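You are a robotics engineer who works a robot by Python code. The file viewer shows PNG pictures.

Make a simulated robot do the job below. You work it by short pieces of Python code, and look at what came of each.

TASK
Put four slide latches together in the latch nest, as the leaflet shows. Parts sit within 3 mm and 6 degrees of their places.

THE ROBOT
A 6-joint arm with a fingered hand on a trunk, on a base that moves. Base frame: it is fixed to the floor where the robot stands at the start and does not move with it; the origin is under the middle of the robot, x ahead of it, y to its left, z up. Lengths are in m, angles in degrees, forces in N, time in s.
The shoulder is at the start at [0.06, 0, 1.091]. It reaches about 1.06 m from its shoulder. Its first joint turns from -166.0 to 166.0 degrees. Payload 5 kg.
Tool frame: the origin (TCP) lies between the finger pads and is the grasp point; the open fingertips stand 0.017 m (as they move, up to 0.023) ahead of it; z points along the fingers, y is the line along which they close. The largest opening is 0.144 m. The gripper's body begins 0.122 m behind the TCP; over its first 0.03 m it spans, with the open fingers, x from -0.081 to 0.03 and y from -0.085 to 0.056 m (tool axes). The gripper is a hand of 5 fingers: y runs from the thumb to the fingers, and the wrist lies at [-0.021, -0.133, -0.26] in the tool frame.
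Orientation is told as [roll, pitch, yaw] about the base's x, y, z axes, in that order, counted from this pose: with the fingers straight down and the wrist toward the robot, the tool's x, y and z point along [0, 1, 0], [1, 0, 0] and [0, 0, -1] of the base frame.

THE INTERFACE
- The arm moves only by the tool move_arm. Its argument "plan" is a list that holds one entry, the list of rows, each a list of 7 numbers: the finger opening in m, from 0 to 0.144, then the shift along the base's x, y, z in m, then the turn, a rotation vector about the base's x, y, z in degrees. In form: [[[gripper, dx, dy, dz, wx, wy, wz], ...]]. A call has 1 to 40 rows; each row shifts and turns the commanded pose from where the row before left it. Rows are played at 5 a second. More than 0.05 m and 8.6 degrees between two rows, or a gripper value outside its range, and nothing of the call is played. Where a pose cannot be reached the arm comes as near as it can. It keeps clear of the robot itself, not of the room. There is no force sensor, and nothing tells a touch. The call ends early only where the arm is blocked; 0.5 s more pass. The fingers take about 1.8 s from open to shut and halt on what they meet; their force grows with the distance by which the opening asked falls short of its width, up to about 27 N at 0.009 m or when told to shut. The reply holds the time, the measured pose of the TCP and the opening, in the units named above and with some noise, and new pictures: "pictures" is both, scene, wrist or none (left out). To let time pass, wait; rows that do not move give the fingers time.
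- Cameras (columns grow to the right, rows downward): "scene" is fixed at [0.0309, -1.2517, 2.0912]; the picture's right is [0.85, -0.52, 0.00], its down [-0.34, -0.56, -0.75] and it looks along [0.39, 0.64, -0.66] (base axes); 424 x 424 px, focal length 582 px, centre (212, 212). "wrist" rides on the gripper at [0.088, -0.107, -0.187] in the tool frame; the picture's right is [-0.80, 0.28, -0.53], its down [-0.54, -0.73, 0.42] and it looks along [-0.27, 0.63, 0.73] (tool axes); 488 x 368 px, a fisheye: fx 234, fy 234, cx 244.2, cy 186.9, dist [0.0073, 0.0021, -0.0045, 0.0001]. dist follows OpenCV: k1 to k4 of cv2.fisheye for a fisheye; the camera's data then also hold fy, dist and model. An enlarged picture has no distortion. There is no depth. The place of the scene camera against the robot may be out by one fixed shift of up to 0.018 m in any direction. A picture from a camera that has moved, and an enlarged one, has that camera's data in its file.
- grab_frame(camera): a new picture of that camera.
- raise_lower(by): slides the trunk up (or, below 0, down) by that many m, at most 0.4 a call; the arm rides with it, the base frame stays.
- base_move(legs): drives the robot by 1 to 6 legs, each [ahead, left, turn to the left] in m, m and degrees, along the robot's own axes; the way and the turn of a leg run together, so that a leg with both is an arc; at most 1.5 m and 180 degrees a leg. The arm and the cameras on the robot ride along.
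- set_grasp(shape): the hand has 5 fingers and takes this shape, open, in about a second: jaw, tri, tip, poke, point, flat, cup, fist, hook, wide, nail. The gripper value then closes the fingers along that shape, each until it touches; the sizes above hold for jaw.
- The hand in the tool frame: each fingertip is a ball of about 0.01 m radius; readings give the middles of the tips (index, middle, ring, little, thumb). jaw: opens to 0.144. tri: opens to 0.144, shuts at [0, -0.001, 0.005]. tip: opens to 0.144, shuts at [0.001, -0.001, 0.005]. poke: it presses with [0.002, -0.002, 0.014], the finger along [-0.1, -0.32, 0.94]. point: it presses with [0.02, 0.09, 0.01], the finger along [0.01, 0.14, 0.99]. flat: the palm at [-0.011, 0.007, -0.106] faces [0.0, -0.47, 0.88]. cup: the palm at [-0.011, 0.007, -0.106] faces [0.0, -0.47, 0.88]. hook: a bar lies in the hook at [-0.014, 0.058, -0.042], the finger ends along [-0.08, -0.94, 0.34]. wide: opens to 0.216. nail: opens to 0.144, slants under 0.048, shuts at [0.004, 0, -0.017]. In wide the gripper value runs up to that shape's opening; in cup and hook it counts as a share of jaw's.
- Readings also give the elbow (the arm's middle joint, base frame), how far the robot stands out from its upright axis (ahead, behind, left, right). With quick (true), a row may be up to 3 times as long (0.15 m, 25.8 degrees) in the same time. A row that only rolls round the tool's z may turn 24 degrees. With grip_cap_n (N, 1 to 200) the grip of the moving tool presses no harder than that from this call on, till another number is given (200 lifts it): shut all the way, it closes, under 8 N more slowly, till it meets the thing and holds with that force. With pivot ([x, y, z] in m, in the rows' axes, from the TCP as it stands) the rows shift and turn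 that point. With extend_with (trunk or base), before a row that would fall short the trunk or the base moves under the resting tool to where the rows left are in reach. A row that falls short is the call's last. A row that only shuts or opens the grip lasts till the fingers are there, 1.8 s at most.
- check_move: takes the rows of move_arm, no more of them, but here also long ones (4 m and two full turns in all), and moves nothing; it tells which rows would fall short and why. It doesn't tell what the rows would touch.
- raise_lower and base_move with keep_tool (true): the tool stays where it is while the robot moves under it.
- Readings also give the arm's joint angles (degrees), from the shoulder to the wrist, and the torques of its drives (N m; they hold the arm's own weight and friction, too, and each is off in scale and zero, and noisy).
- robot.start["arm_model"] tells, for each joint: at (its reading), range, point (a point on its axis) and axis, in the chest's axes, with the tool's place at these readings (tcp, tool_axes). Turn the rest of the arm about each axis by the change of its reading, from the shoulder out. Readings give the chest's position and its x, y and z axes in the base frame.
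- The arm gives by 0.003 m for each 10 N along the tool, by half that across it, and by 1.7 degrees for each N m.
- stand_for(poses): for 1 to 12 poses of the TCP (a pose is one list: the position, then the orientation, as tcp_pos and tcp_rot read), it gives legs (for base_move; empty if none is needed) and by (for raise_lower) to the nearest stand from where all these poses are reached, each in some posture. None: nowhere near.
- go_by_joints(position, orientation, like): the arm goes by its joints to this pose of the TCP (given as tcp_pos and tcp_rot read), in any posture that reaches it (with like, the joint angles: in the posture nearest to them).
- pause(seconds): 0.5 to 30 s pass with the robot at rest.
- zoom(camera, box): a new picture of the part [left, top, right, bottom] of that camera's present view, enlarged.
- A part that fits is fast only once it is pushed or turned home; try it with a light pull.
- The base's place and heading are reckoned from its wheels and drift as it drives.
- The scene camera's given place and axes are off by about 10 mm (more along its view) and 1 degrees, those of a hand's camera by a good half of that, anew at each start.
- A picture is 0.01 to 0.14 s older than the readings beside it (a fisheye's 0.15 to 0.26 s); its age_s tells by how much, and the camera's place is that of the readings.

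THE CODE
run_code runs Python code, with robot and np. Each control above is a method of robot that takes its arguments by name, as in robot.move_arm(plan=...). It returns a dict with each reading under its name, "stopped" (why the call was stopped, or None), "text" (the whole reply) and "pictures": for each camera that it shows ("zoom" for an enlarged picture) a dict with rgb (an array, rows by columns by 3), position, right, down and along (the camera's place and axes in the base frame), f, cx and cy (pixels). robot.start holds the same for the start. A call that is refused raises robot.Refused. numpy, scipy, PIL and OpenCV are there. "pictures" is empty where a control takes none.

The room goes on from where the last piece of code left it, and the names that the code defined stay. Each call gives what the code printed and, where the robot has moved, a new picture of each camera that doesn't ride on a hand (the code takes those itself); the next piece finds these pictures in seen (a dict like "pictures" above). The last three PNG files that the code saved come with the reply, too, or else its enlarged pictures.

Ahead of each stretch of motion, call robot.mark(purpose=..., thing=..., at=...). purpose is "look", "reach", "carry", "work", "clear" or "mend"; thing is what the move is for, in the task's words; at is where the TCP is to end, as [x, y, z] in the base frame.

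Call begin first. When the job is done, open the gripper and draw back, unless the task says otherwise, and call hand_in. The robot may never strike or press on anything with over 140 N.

Request:
begin()

```text
The code runs in /workdir/runs/start0.
time_s: 0.0
tcp_pos: [0.3984, -0.2214, 1.134]
tcp_rot: [0.1, 0.0, 0.0]
opening: 0.1437
shape: jaw
fingertips: [[0.0094, 0.0805, 0.0044], [-0.0162, 0.0812, 0.0058], [-0.0393, 0.0824, 0.0005], [-0.061, 0.0805, -0.0262], [0.0002, -0.0827, 0.0034]]
joint angles: [49.8, -21.4, 0.0, 122.5, 14.4, 67.7, -81.1]
joint torques: [0.79, -10.91, -0.24, -17.36, 1.96, -0.14, -0.06]
elbow: [0.0016, 0.0725, 1.4344]
trunk travel left (down, up): [-0.5, 0.09]
robot x, y, heading: [-0.0009, 0.0036, 0.2]
stands out: [0.506, 0.319, 0.319, 0.319]
chest position: [0.0011, -0.0005, 1.0914]
chest axes: [[1.0, 0.0, -0.0001], [0.0, 1.0, 0.0], [0.0001, 0.0, 1.0]]
at 0 s; pictures: scene
```

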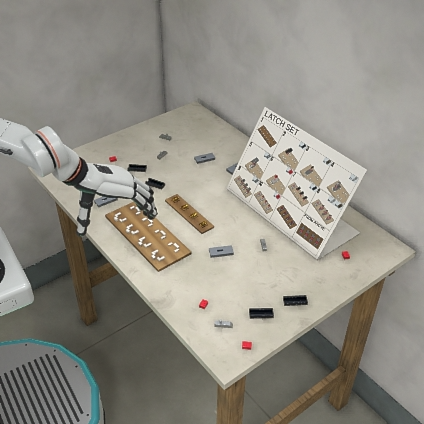

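```python
print(robot.start.keys())
for k,v in robot.start.items():
    if k!='pictures': print(k, v)
p=robot.start['pictures']['scene']; print({k:v for k,v in p.items() if k!='rgb'})
from PIL import Image
z=robot.zoom(camera='scene', box=[222,100,382,260])
print(z['pictures']['zoom']['rgb'].shape)
print({k:v for k,v in z['pictures']['zoom'].items() if k!='rgb'})
```

```text
dict_keys(['stopped', 'text', 'time_s', 'tcp_pos', 'tcp_rot', 'opening', 'shape', 'fingertips', 'joint angles', 'joint torques', 'elbow', 'trunk travel left (down, up)', 'robot x, y, heading', 'stands out', 'chest position', 'chest axes', 'pictures', 'arm_model'])
stopped None
text time_s: 0.0
tcp_pos: [0.3984, -0.2214, 1.134]
tcp_rot: [0.1, 0.0, 0.0]
opening: 0.1437
shape: jaw
fingertips: [[0.0094, 0.0805, 0.0044], [-0.0162, 0.0812, 0.0058], [-0.0393, 0.0824, 0.0005], [-0.061, 0.0805, -0.0262], [0.0002, -0.0827, 0.0034]]
joint angles: [49.8, -21.4, 0.0, 122.5, 14.4, 67.7, -81.1]
joint torques: [0.79, -10.91, -0.24, -17.36, 1.96, -0.14, -0.06]
elbow: [0.0016, 0.0725, 1.4344]
trunk travel left (down, up): [-0.5, 0.09]
robot x, y, heading: [-0.0009, 0.0036, 0.2]
stands out: [0.506, 0.319, 0.319, 0.319]
chest position: [0.0011, -0.0005, 1.0914]
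chest axes: [[1.0, 0.0, -0.0001], [0.0, 1.0, 0.0], [0.0001, 0.0, 1.0]]
time_s 0.0
tcp_pos [0.3984, -0.2214, 1.134]
tcp_rot [0.1, 0.0, 0.0]
opening 0.1437
shape jaw
fingertips [[0.0094, 0.0805, 0.0044], [-0.0162, 0.0812, 0.0058], [-0.0393, 0.0824, 0.0005], [-0.061, 0.0805, -0.0262], [0.0002, -0.0827, 0.0034]]
joint angles [49.8, -21.4, 0.0, 122.5, 14.4, 67.7, -81.1]
joint torques [0.79, -10.91, -0.24, -17.36, 1.96, -0.14, -0.06]
elbow [0.0016, 0.0725, 1.4344]
trunk travel left (down, up) [-0.5, 0.09]
robot x, y, heading [-0.0009, 0.0036, 0.2]
stands out [0.506, 0.319, 0.319, 0.319]
chest position [0.0011, -0.0005, 1.0914]
chest axes [[1.0, 0.0, -0.0001], [0.0, 1.0, 0.0], [0.0001, 0.0, 1.0]]
arm_model {'at': [49.83, -21.43, 0.0, 122.5, 14.39, 67.73, -81.07], 'range': [[-164.0, 164.0], [-84.0, 118.0], [0.0, 0.0], [2.0, 147.0], [-164.0, 164.0], [-164.0, 164.0], [-172.0, 172.0]], 'point': [[0.0599, 0.0, -0.1714], [0.0599, 0.0, 0.0002], [0.0349, 0.0296, 0.099], [0.0, 0.0709, 0.3438], [0.088, -0.0333, 0.357], [0.2646, -0.2425, 0.3035], [0.3067, -0.2425, 0.2476]], 'axis': [[0.0001, 0.0, -1.0], [0.7642, 0.645, 0.0001], [0.0, 0.0, 0.0], [0.7642, 0.645, 0.0001], [0.633, -0.7499, -0.192], [0.9842, 0.1343, 0.1153], [0.6018, -0.0001, -0.7987]], 'slides': [False, False, False, False, False, False, False], 'tcp': [0.3979, -0.2213, 0.0433], 'tool_axes': [[0.0001, 1.0, -0.0001], [1.0, -0.0001, 0.0], [0.0, -0.0001, -1.0]]}
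{'position': array([ 0.0309, -1.2517,  2.0912]), 'right': array([ 0.8535, -0.5211,  0.    ]), 'down': array([-0.3434, -0.5625, -0.7522]), 'along': array([ 0.3919,  0.642 , -0.659 ]), 'f': 582.5, 'cx': 212.0, 'cy': 212.0, 'age_s': 0.066}
(424, 424, 3)
{'position': array([ 0.0309, -1.2517,  2.0912]), 'right': array([ 0.8535, -0.5211,  0.    ]), 'down': array([-0.3434, -0.5625, -0.7522]), 'along': array([ 0.3919,  0.642 , -0.659 ]), 'f': 1543.5, 'cx': -26.5, 'cy': 296.8, 'age_s': 0.066}
at 0 s; pictures: 002_zoom.png
```

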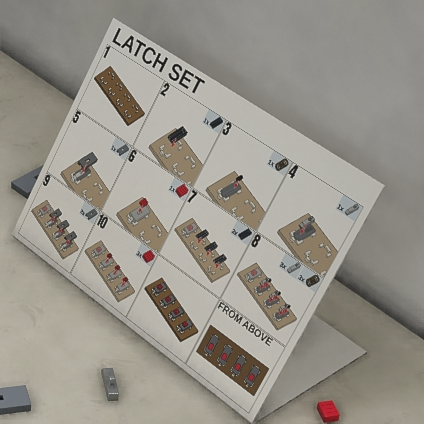

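```python
import cv2
def Z(cam, box):
    return robot.zoom(camera=cam, box=[int(b) for b in box])['pictures']['zoom']
def save(name, rgb, s=1):
    im=Image.fromarray(np.ascontiguousarray(rgb))
    if s!=1: im=im.resize((int(im.width*s),int(im.height*s)),Image.LANCZOS)
    im.save(name)
def avgZ(cam, box, n=4):
    ps=[Z(cam,box) for i in range(n)]
    p=dict(ps[0]); p['rgb']=np.mean([q['rgb'].astype(float) for q in ps],0).astype(np.uint8)
    return p
def mosaic(cam, l,t, nx,ny, w=70, n=1):
    rows=[]
    for j in range(ny):
        rows.append(np.hstack([avgZ(cam,[l+i*w,t+j*w,l+(i+1)*w,t+(j+1)*w],n)['rgb'] for i in range(nx)]))
    return np.vstack(rows)
m=mosaic('scene',226,110,2,2,70,4)
print(m.shape)
save('leaf.png',m,1.8)
```

```text
(848, 848, 3)
at 0 s; pictures: leaf.png
```

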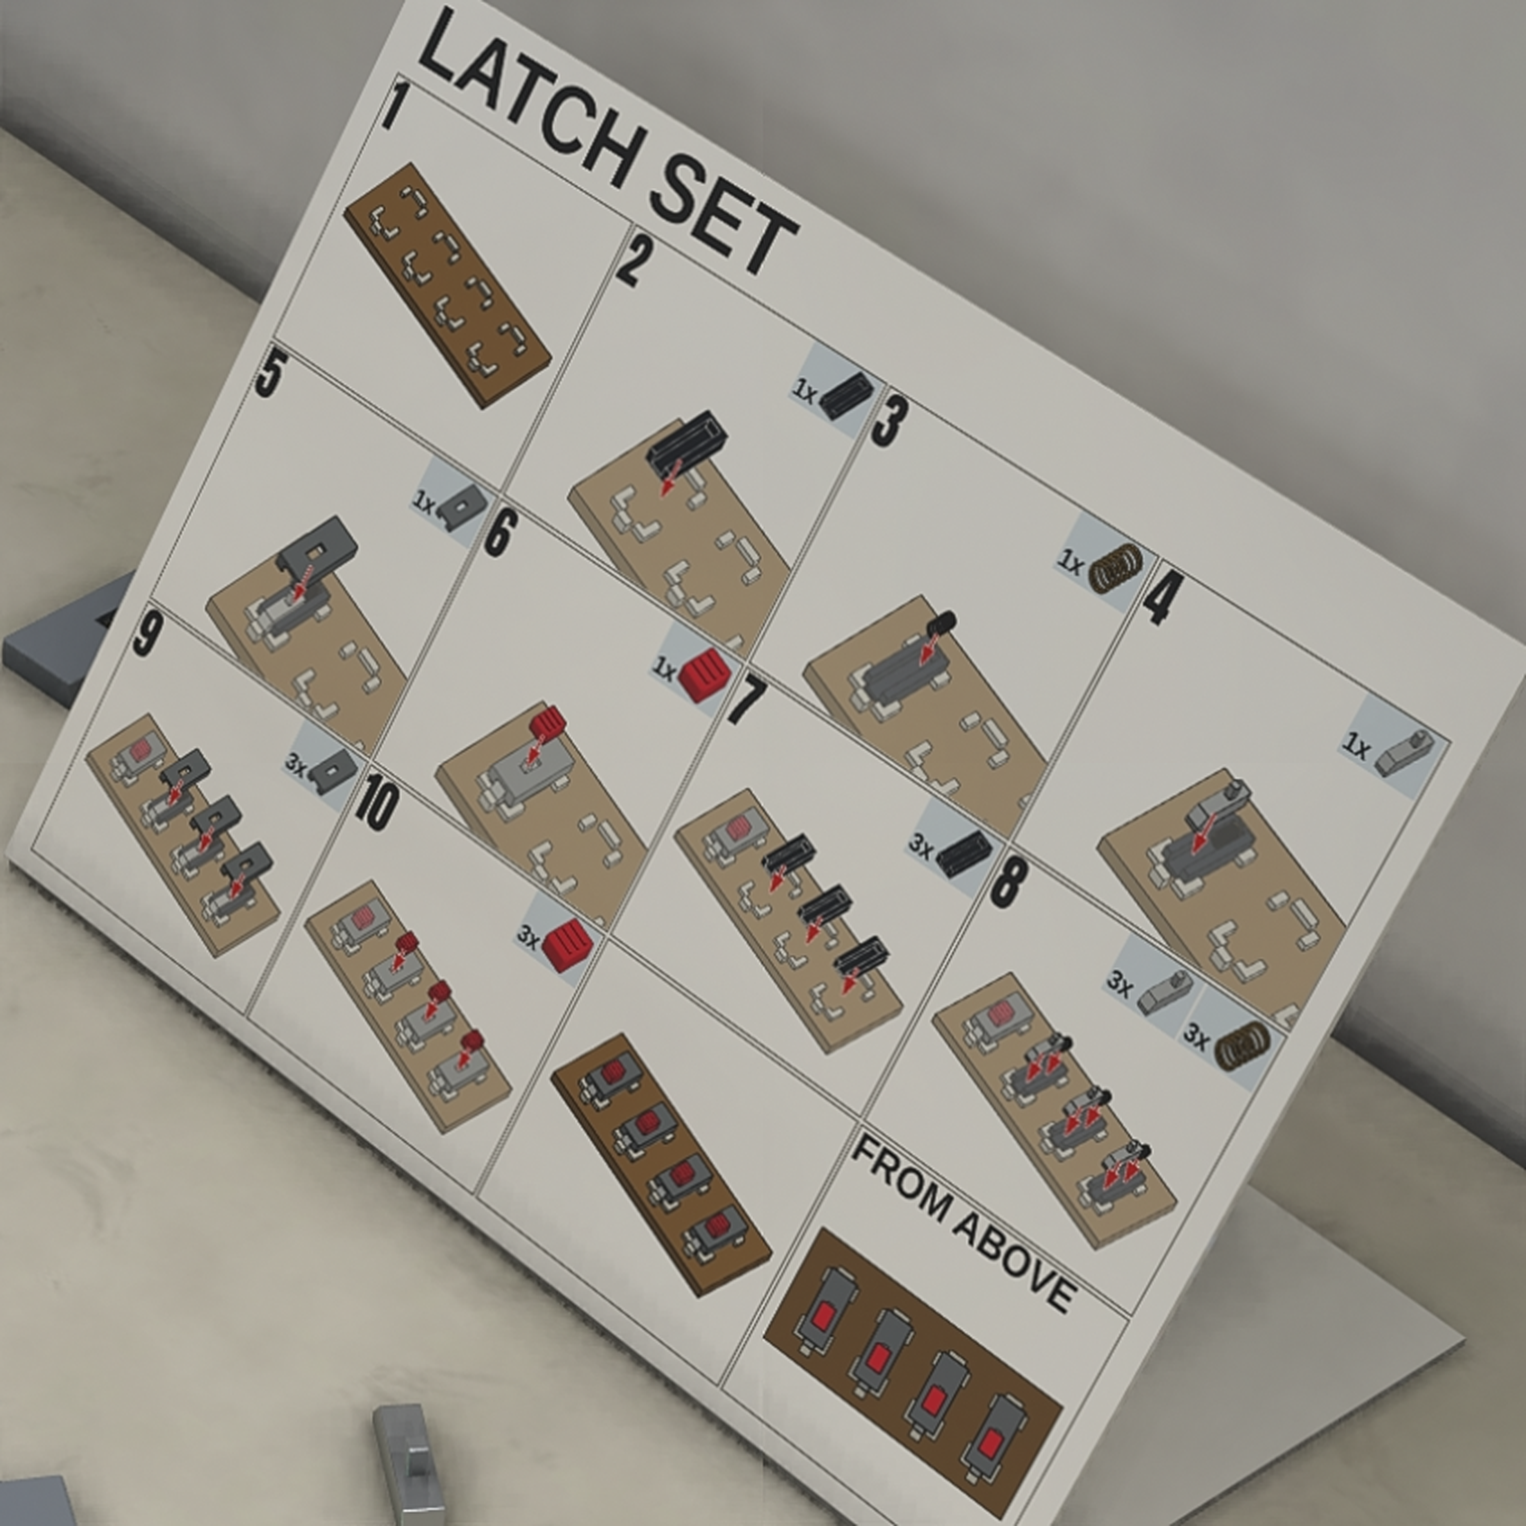

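```python
m=mosaic('scene',85,125,2,2,70,3)
save('a.png',m,1.8)
m=mosaic('scene',175,225,2,2,70,3)
save('b.png',m,1.8)
w=robot.grab_frame(camera='wrist')['pictures']['wrist']
print({k:v for k,v in w.items() if k!='rgb'})
save('w.png',w['rgb'],2)
```

```text
{'position': array([ 0.2916, -0.1331,  1.322 ]), 'right': array([ 0.2842, -0.7965,  0.5338]), 'down': array([-0.7247, -0.5429, -0.4242]), 'along': array([ 0.6277, -0.2662, -0.7316]), 'f': 234.0, 'cx': 244.2, 'cy': 186.9, 'fy': 234.0, 'dist': array([ 0.0073,  0.0021, -0.0045,  0.0001]), 'model': 'fisheye', 'age_s': 0.198}
at 0 s; pictures: a.png, b.png, w.png
```

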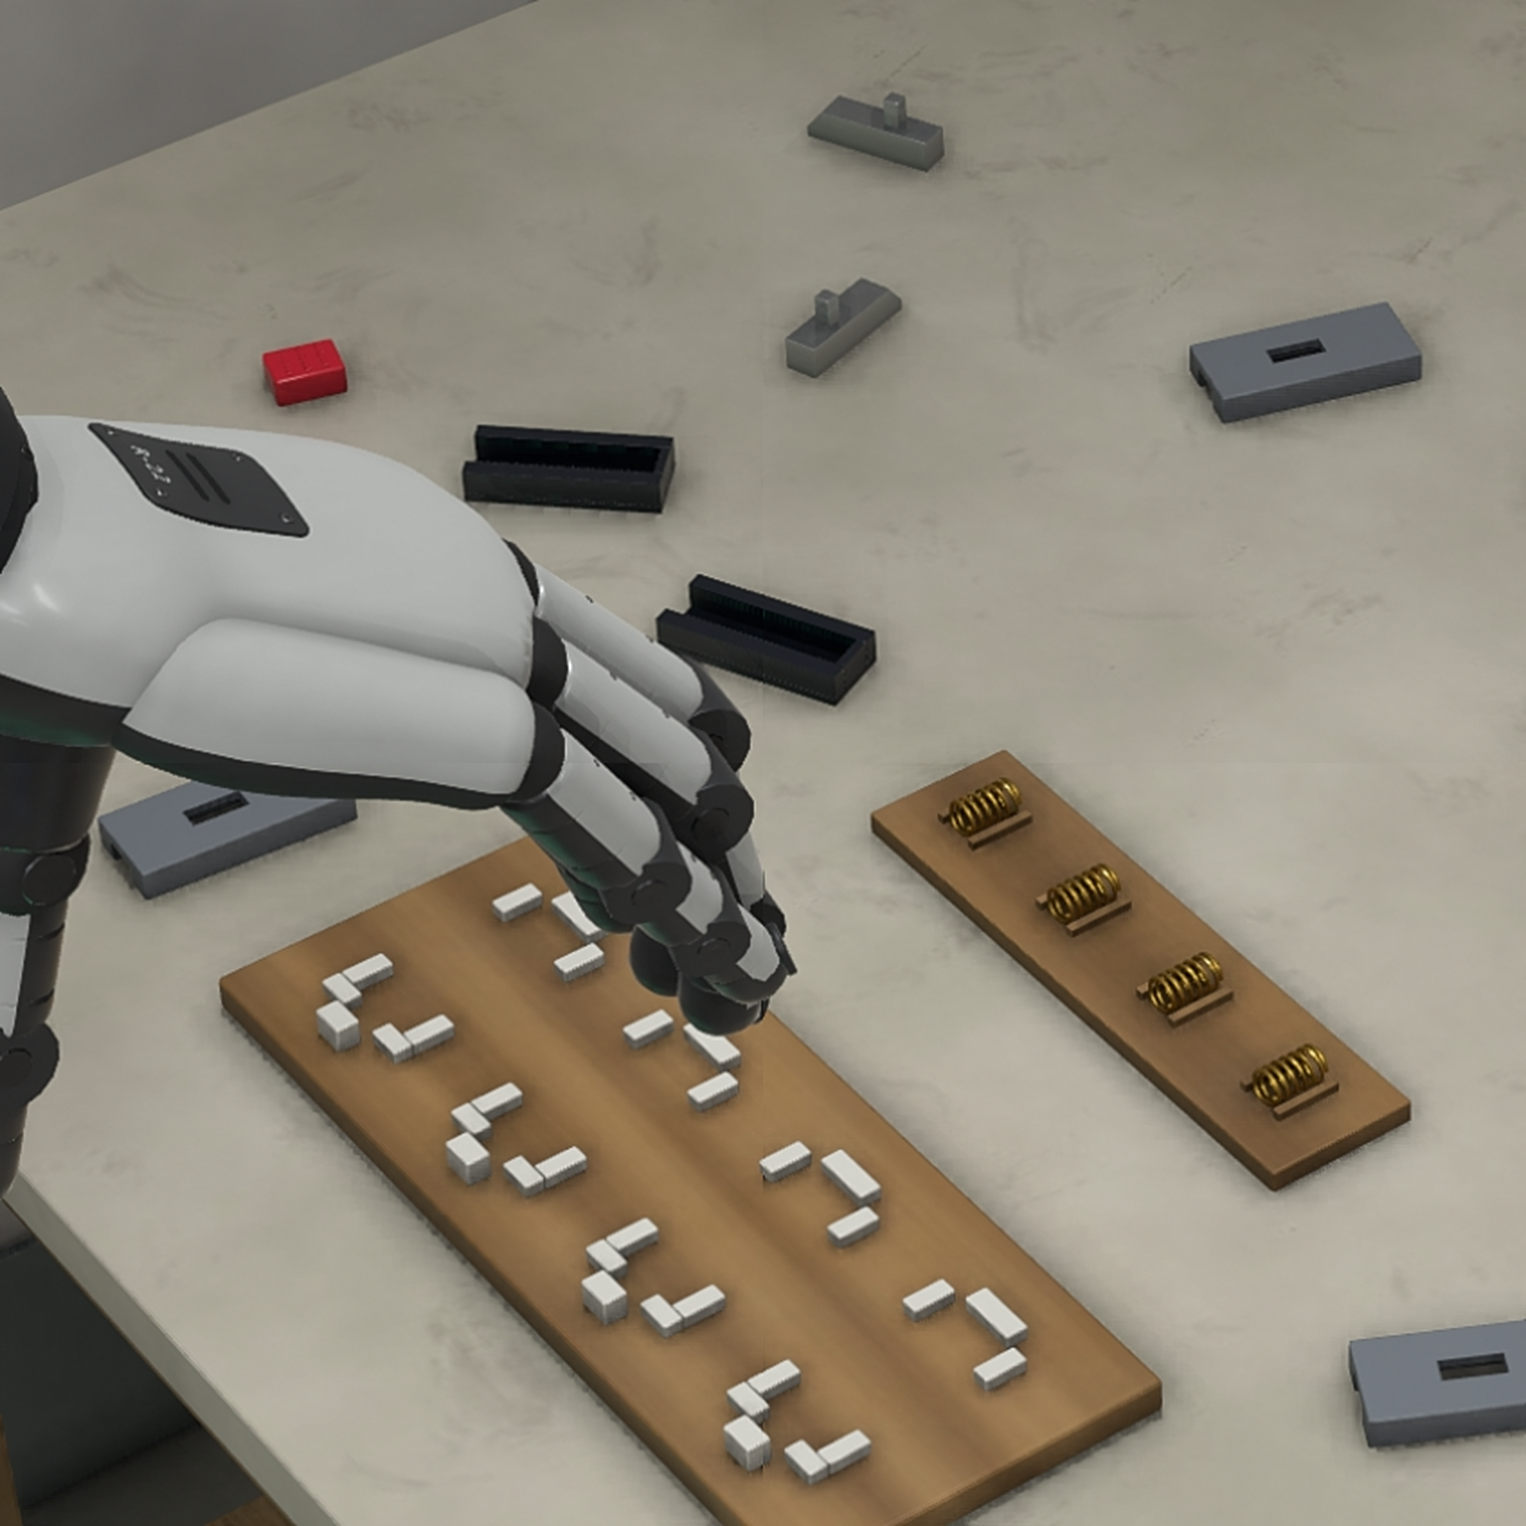

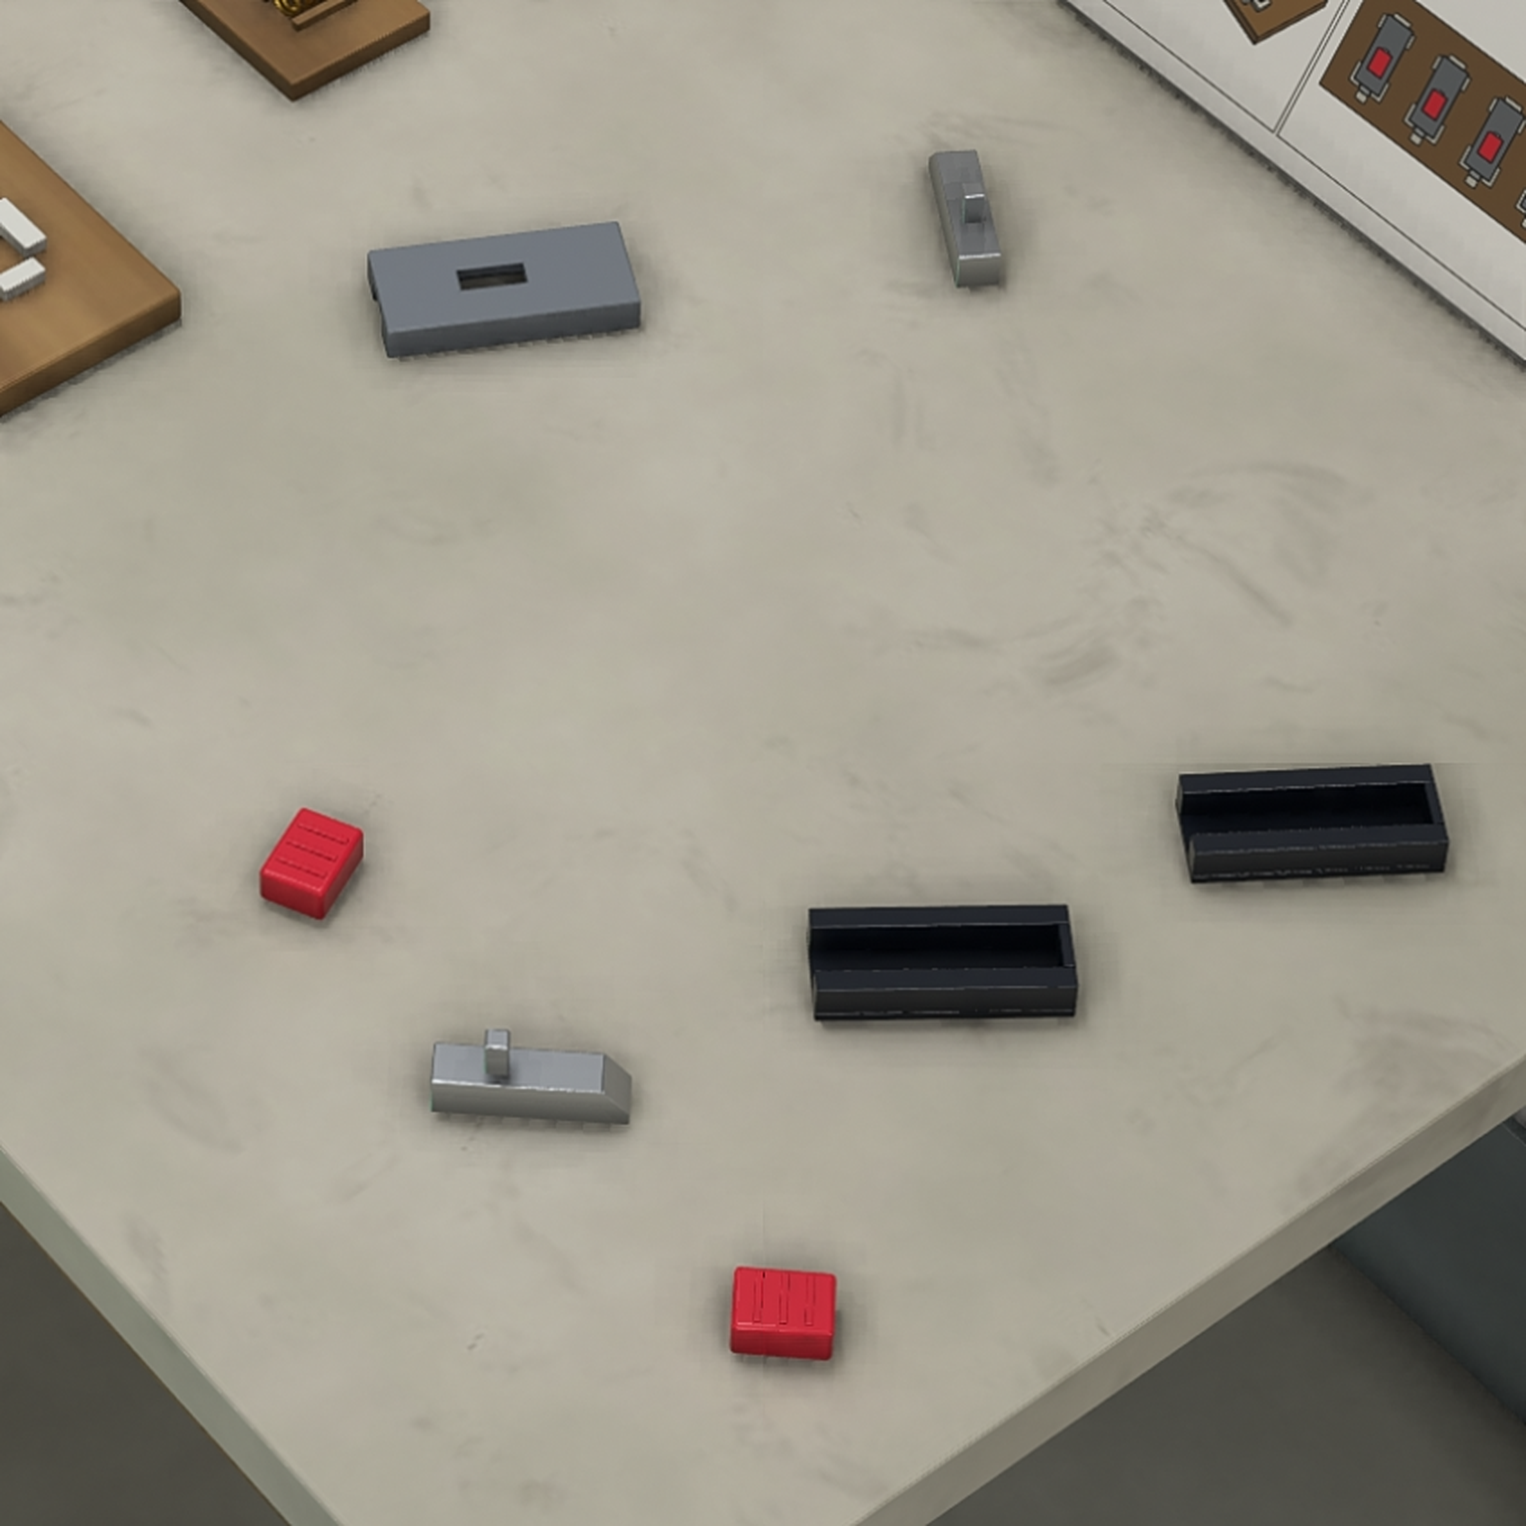

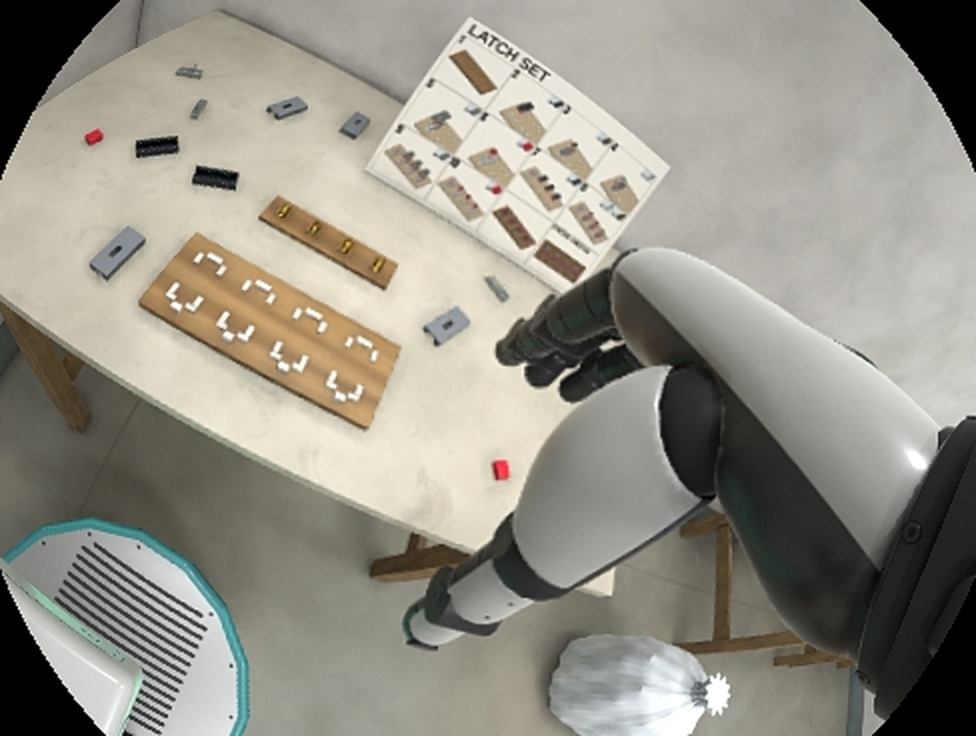

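```python
p=avgZ('wrist',[180,10,340,140],3); print(p['rgb'].shape,{k:v for k,v in p.items() if k!='rgb'})
save('a.png',p['rgb'],2.5)
p=avgZ('wrist',[200,30,282,92],3); print(p['rgb'].shape,{k:v for k,v in p.items() if k!='rgb'})
save('b.png',p['rgb'],2.5)
p=avgZ('wrist',[60,90,210,220],3); print(p['rgb'].shape,{k:v for k,v in p.items() if k!='rgb'})
save('c.png',p['rgb'],2.5)
```

```text
(488, 488, 3) {'position': array([ 0.2916, -0.1331,  1.322 ]), 'right': array([ 0.2842, -0.7965,  0.5338]), 'down': array([-0.7247, -0.5429, -0.4242]), 'along': array([ 0.6277, -0.2662, -0.7316]), 'f': 542.3, 'cx': 190.5, 'cy': 573.5, 'age_s': 0.198}
(488, 488, 3) {'position': array([ 0.2916, -0.1331,  1.322 ]), 'right': array([ 0.2842, -0.7965,  0.5338]), 'down': array([-0.7247, -0.5429, -0.4242]), 'along': array([ 0.6277, -0.2662, -0.7316]), 'f': 1167.9, 'cx': 263.2, 'cy': 961.9, 'age_s': 0.198}
(488, 488, 3) {'position': array([ 0.2916, -0.1331,  1.322 ]), 'right': array([ 0.2842, -0.7965,  0.5338]), 'down': array([-0.7247, -0.5429, -0.4242]), 'along': array([ 0.6277, -0.2662, -0.7316]), 'f': 522.8, 'cx': 565.2, 'cy': 345.4, 'age_s': 0.198}
at 0 s; pictures: a.png, b.png, c.png
```

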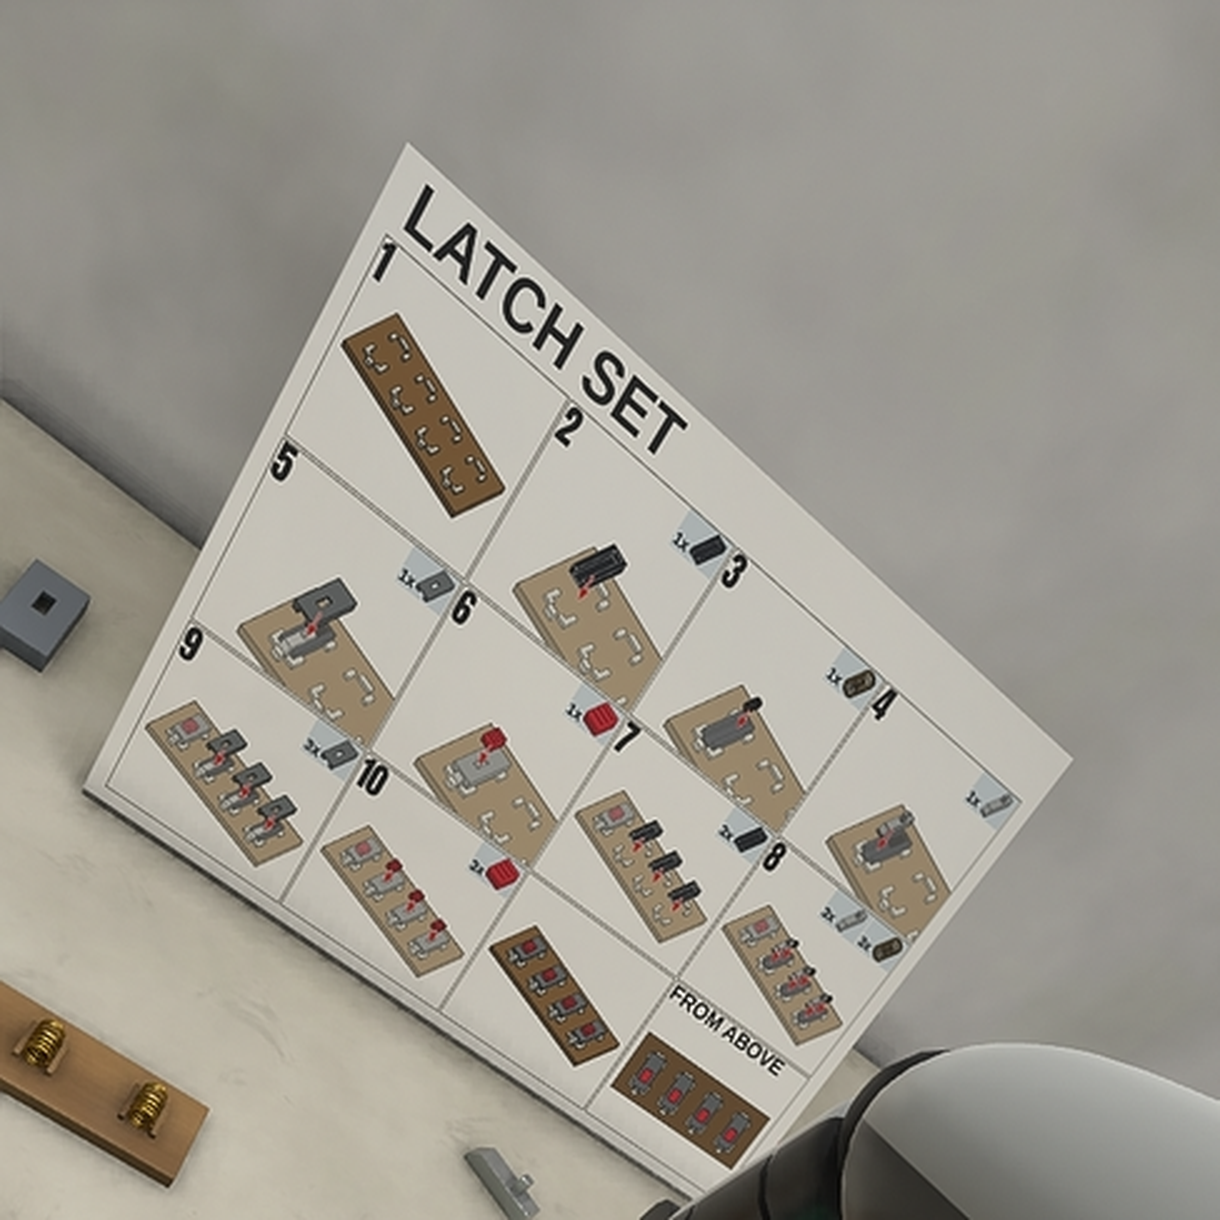

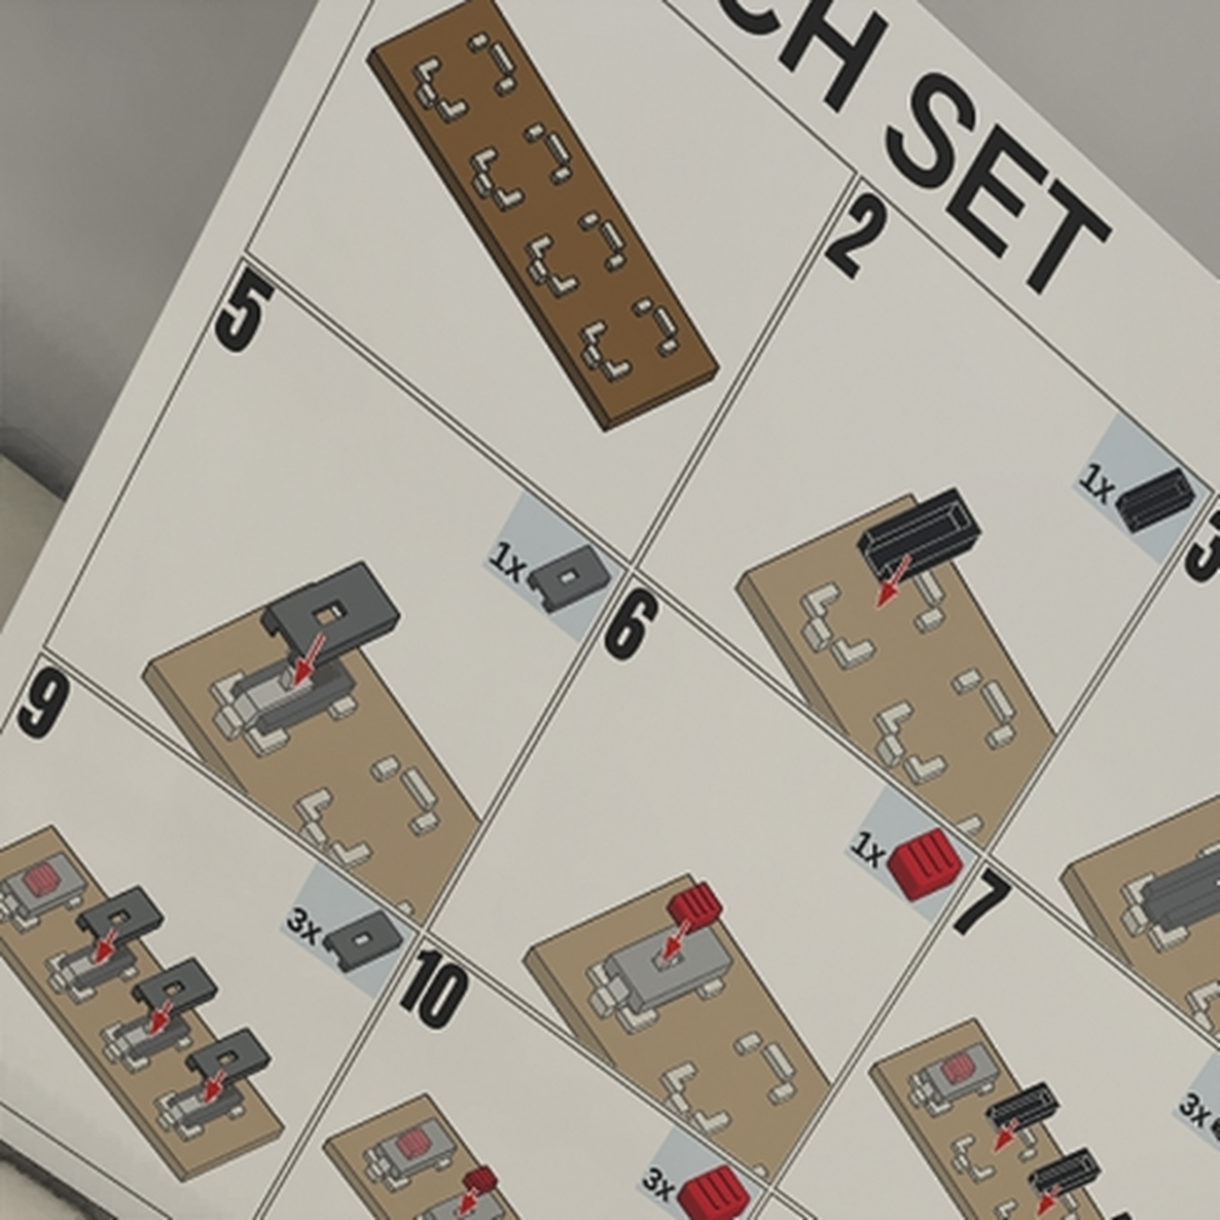

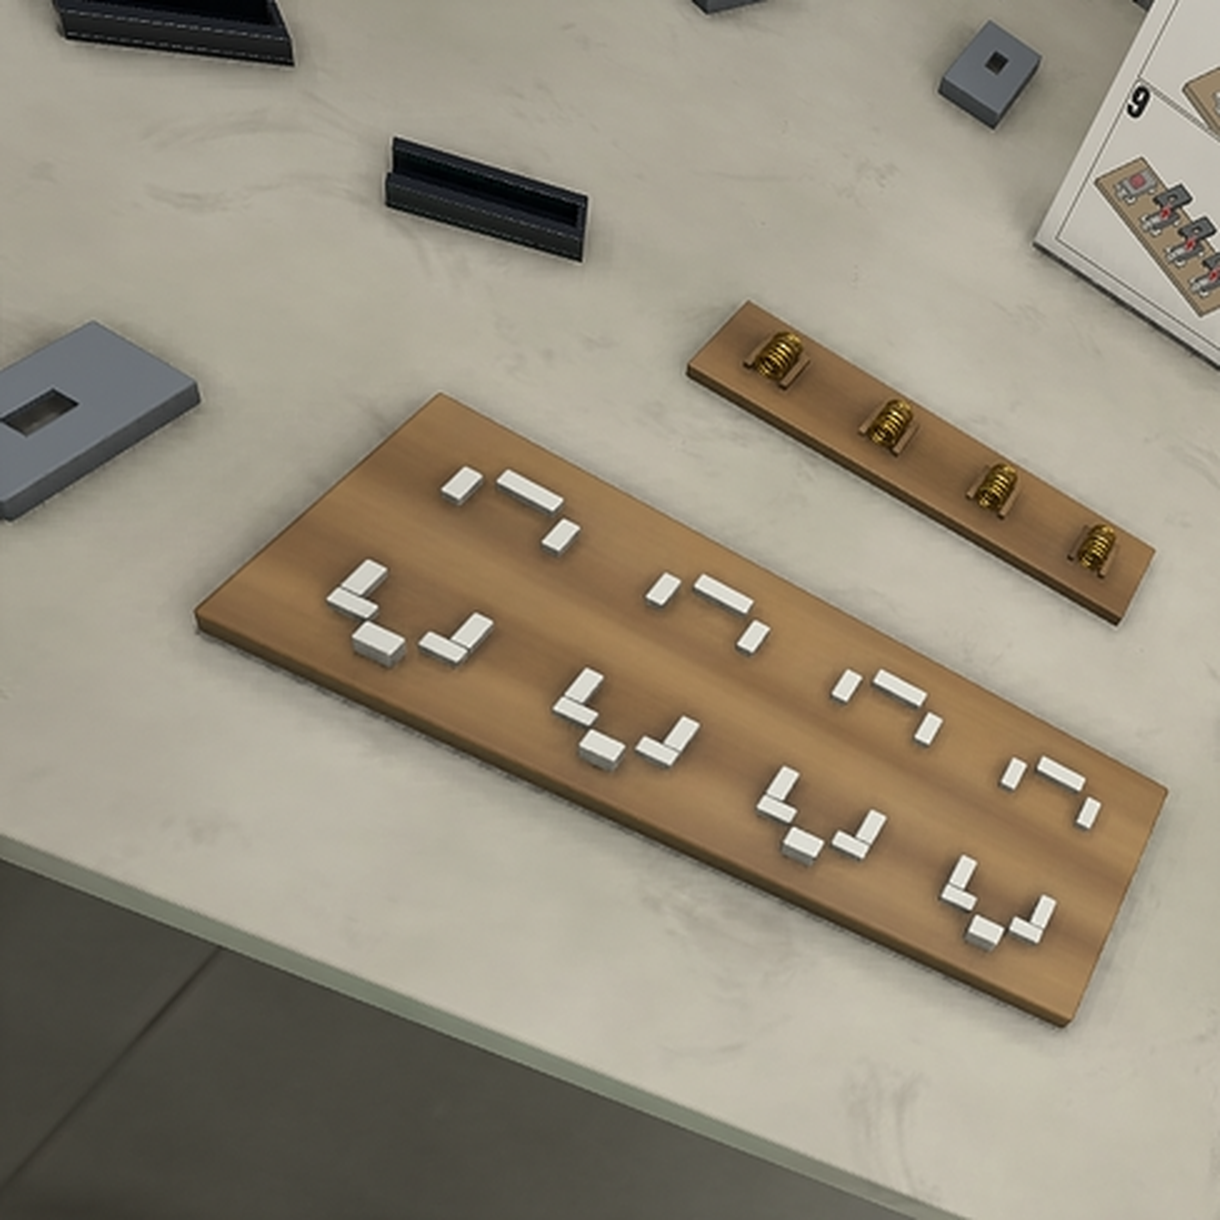

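```python
p=avgZ('wrist',[268,62,328,112],3); print(p['rgb'].shape,{k:v for k,v in p.items() if k!='rgb'})
save('a.png',p['rgb'],2.5)
p=avgZ('wrist',[240,95,310,145],3); print(p['rgb'].shape,{k:v for k,v in p.items() if k!='rgb'})
save('b.png',p['rgb'],2.5)
p=avgZ('scene',[290,205,335,250],3); print(p['rgb'].shape,{k:v for k,v in p.items() if k!='rgb'})
save('c.png',p['rgb'],2.5)
```

```text
(488, 488, 3) {'position': array([ 0.2916, -0.1331,  1.322 ]), 'right': array([ 0.2842, -0.7965,  0.5338]), 'down': array([-0.7247, -0.5429, -0.4242]), 'along': array([ 0.6277, -0.2662, -0.7316]), 'f': 1573.9, 'cx': -166.3, 'cy': 992.4, 'age_s': 0.198}
(488, 488, 3) {'position': array([ 0.2916, -0.1331,  1.322 ]), 'right': array([ 0.2842, -0.7965,  0.5338]), 'down': array([-0.7247, -0.5429, -0.4242]), 'along': array([ 0.6277, -0.2662, -0.7316]), 'f': 1509.3, 'cx': 28.2, 'cy': 701.4, 'age_s': 0.198}
(424, 424, 3) {'position': array([ 0.0309, -1.2517,  2.0912]), 'right': array([ 0.8535, -0.5211,  0.    ]), 'down': array([-0.3434, -0.5625, -0.7522]), 'along': array([ 0.3919,  0.642 , -0.659 ]), 'f': 5488.1, 'cx': -734.9, 'cy': 66.0, 'age_s': 0.066}
at 0 s; pictures: a.png, b.png, c.png
```

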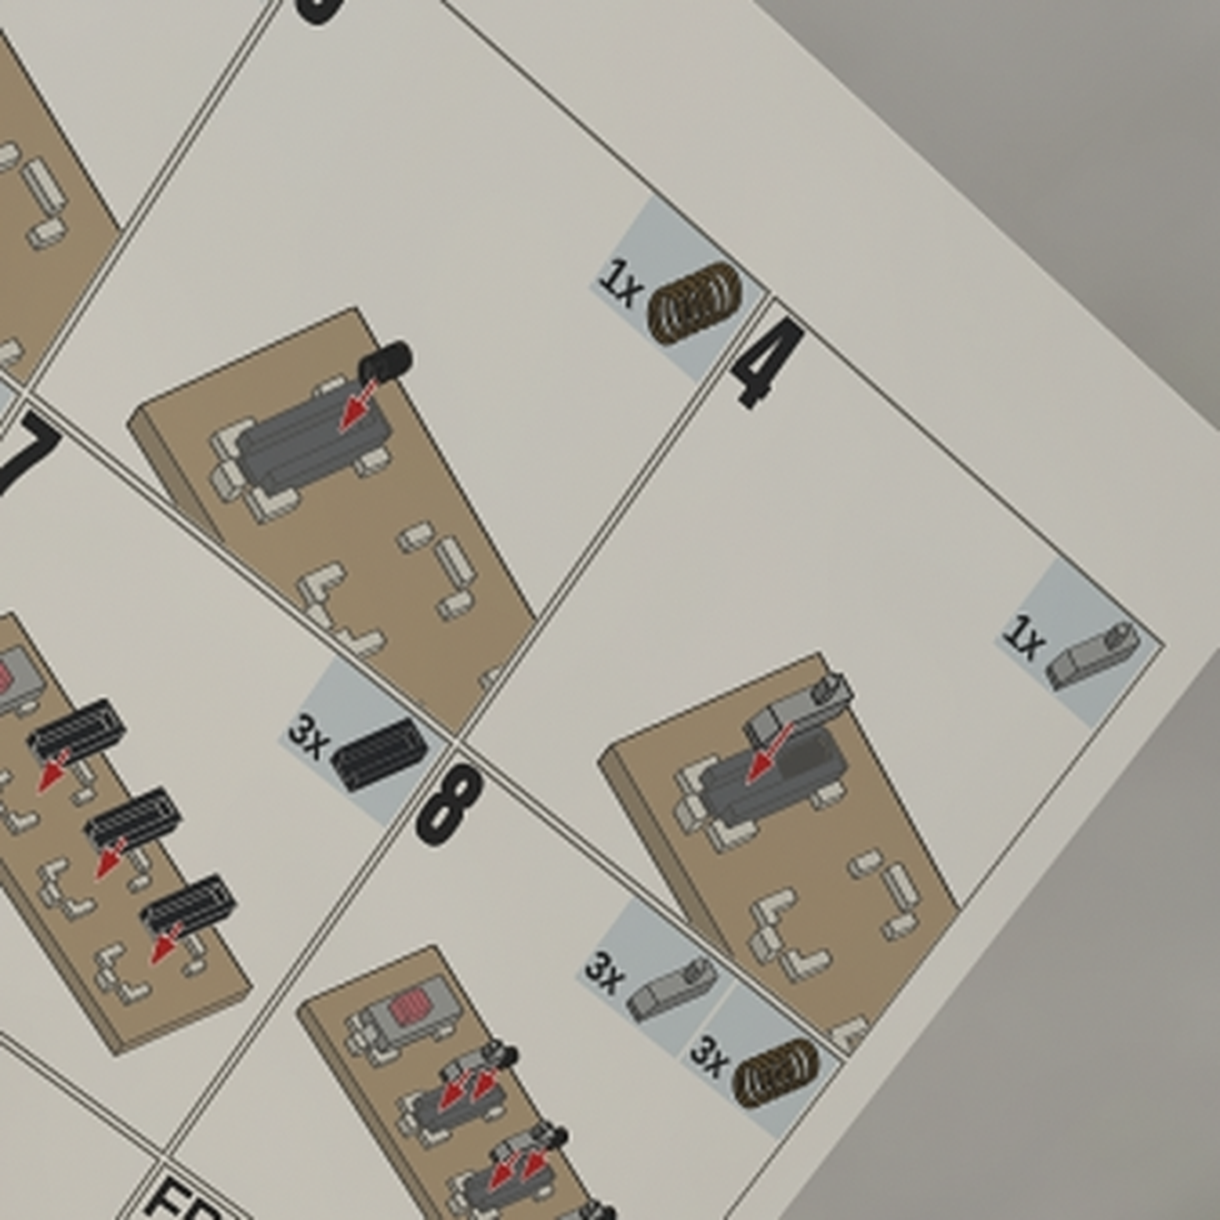

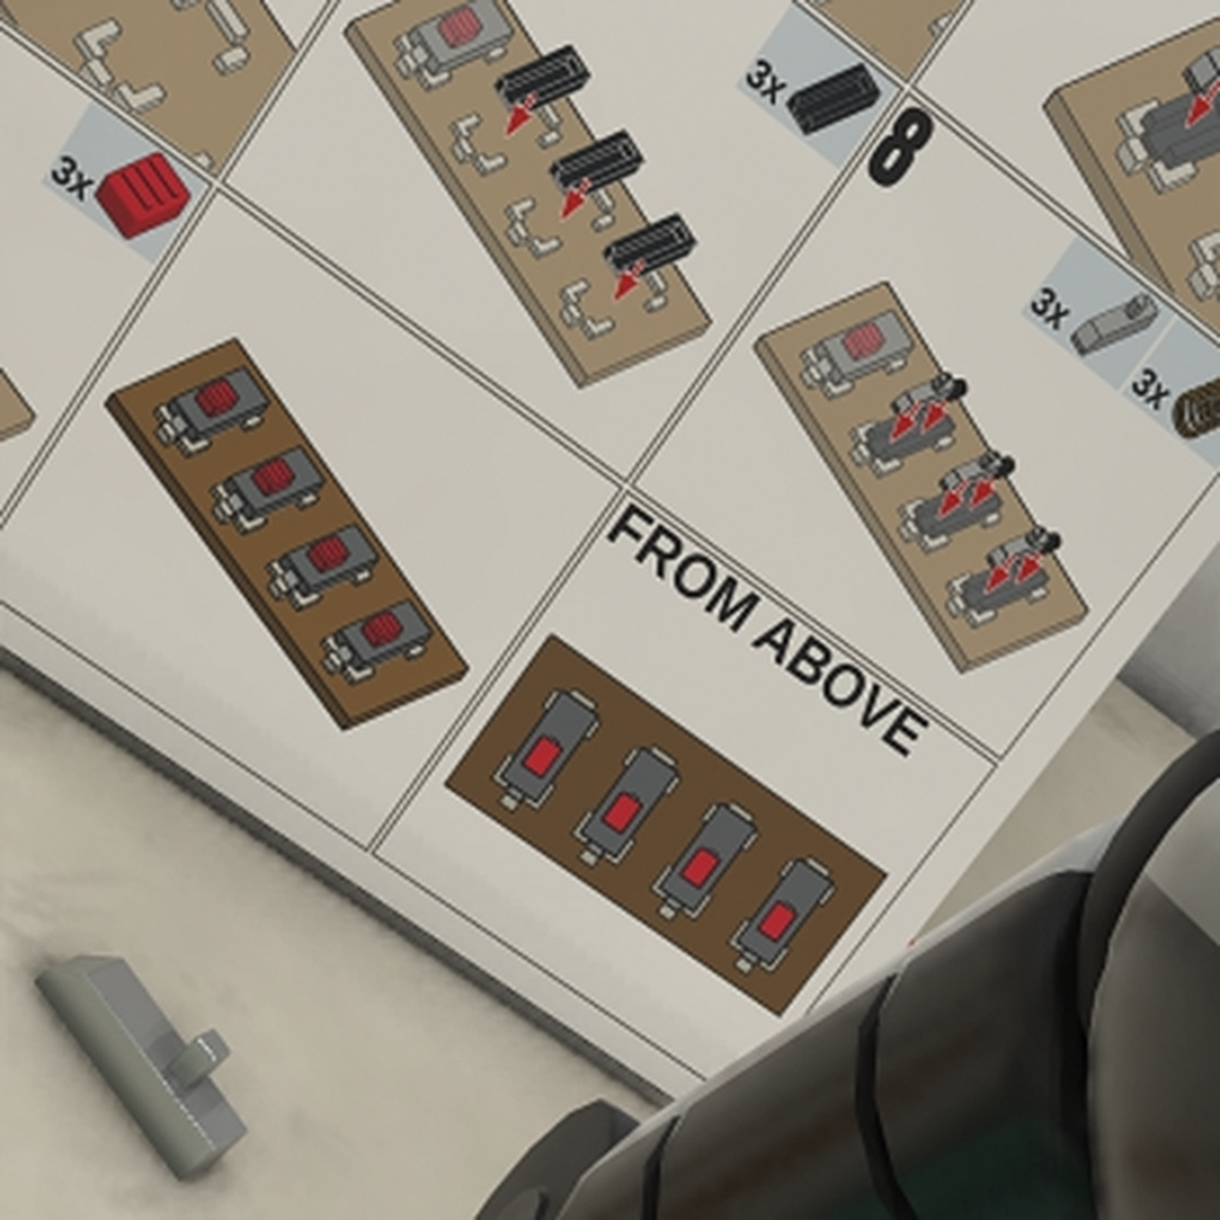

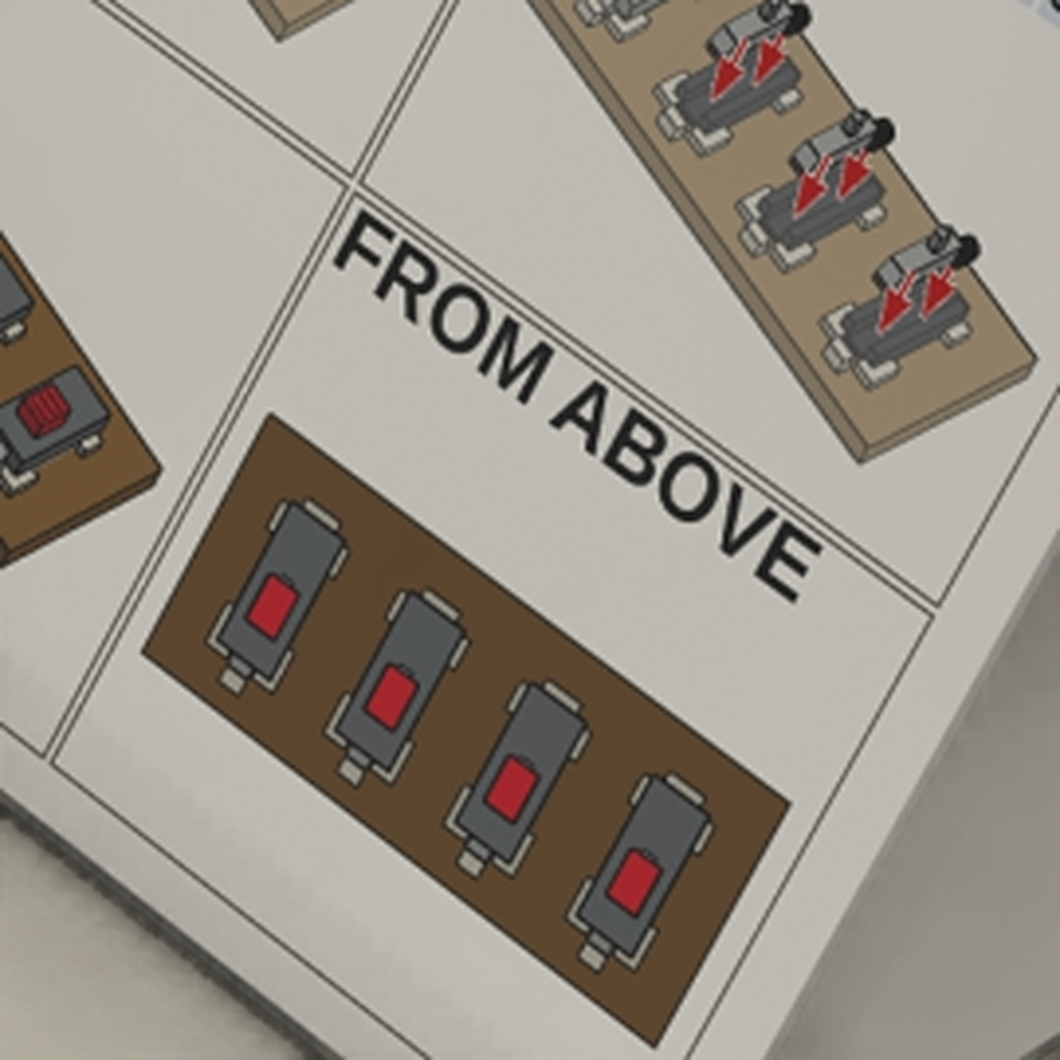

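```python
from scipy.spatial.transform import Rotation as Rot
from scipy.optimize import least_squares
np.set_printoptions(precision=4, suppress=True, linewidth=150)
def camR(p):
    R=np.array([p['right'],p['down'],p['along']],float).T
    u,s,vt=np.linalg.svd(R); return u@vt
def ray(p,u,v):
    d=camR(p)@np.array([(u-p['cx'])/p['f'],(v-p['cy'])/p['f'],1]); return np.array(p['position'],float), d/np.linalg.norm(d)
def tri(rays):
    A=np.zeros((3,3));b=np.zeros(3)
    for o,d in rays:
        M=np.eye(3)-np.outer(d,d);A+=M;b+=M@o
    x=np.linalg.solve(A,b)
    return x,[np.linalg.norm(np.cross(x-o,d)) for o,d in rays]
S0=robot.start['pictures']['scene']
Wc=dict(w); Wc.update(f=522.8,cx=565.2,cy=345.4)
s=424/70*1.8
for a,b in [((221,980),(195,610)),((1161,1386),(1167,790)),((872,815),(686,363)),((1003,750),(748,301)),((1410,1103),(1155,550)),((1275,1172),(1120,617))]:
    print(tri([ray(S0,85+a[0]/s,125+a[1]/s),ray(Wc,b[0]/2.5,b[1]/2.5)]))
print(robot.pause.__doc__)
import inspect
print([m for m in dir(robot) if not m.startswith('_')])
r=robot.grab_frame(camera='wrist'); print(r['text']); print(r.keys())
```

```text
(array([0.4639, 0.0766, 0.8998]), [np.float64(0.012087123127186539), np.float64(0.012087123127186584)])
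(array([ 0.6192, -0.1821,  0.876 ]), [np.float64(0.009575659660876201), np.float64(0.009575659660876302)])
(array([0.6534, 0.0531, 0.8925]), [np.float64(0.007119014605410497), np.float64(0.0071190146054106165)])
(array([0.6989, 0.0572, 0.8937]), [np.float64(0.006006328278347101), np.float64(0.006006328278347115)])
(array([ 0.7319, -0.1228,  0.8779]), [np.float64(0.007419889986382233), np.float64(0.007419889986382461)])
(array([ 0.6856, -0.127 ,  0.8773]), [np.float64(0.007762531184936999), np.float64(0.00776253118493689)])
None
['Refused', 'start']
taken
dict_keys(['stopped', 'text', 'taken', 'pictures'])
at 0 s; pictures: none, as the robot has not moved
```

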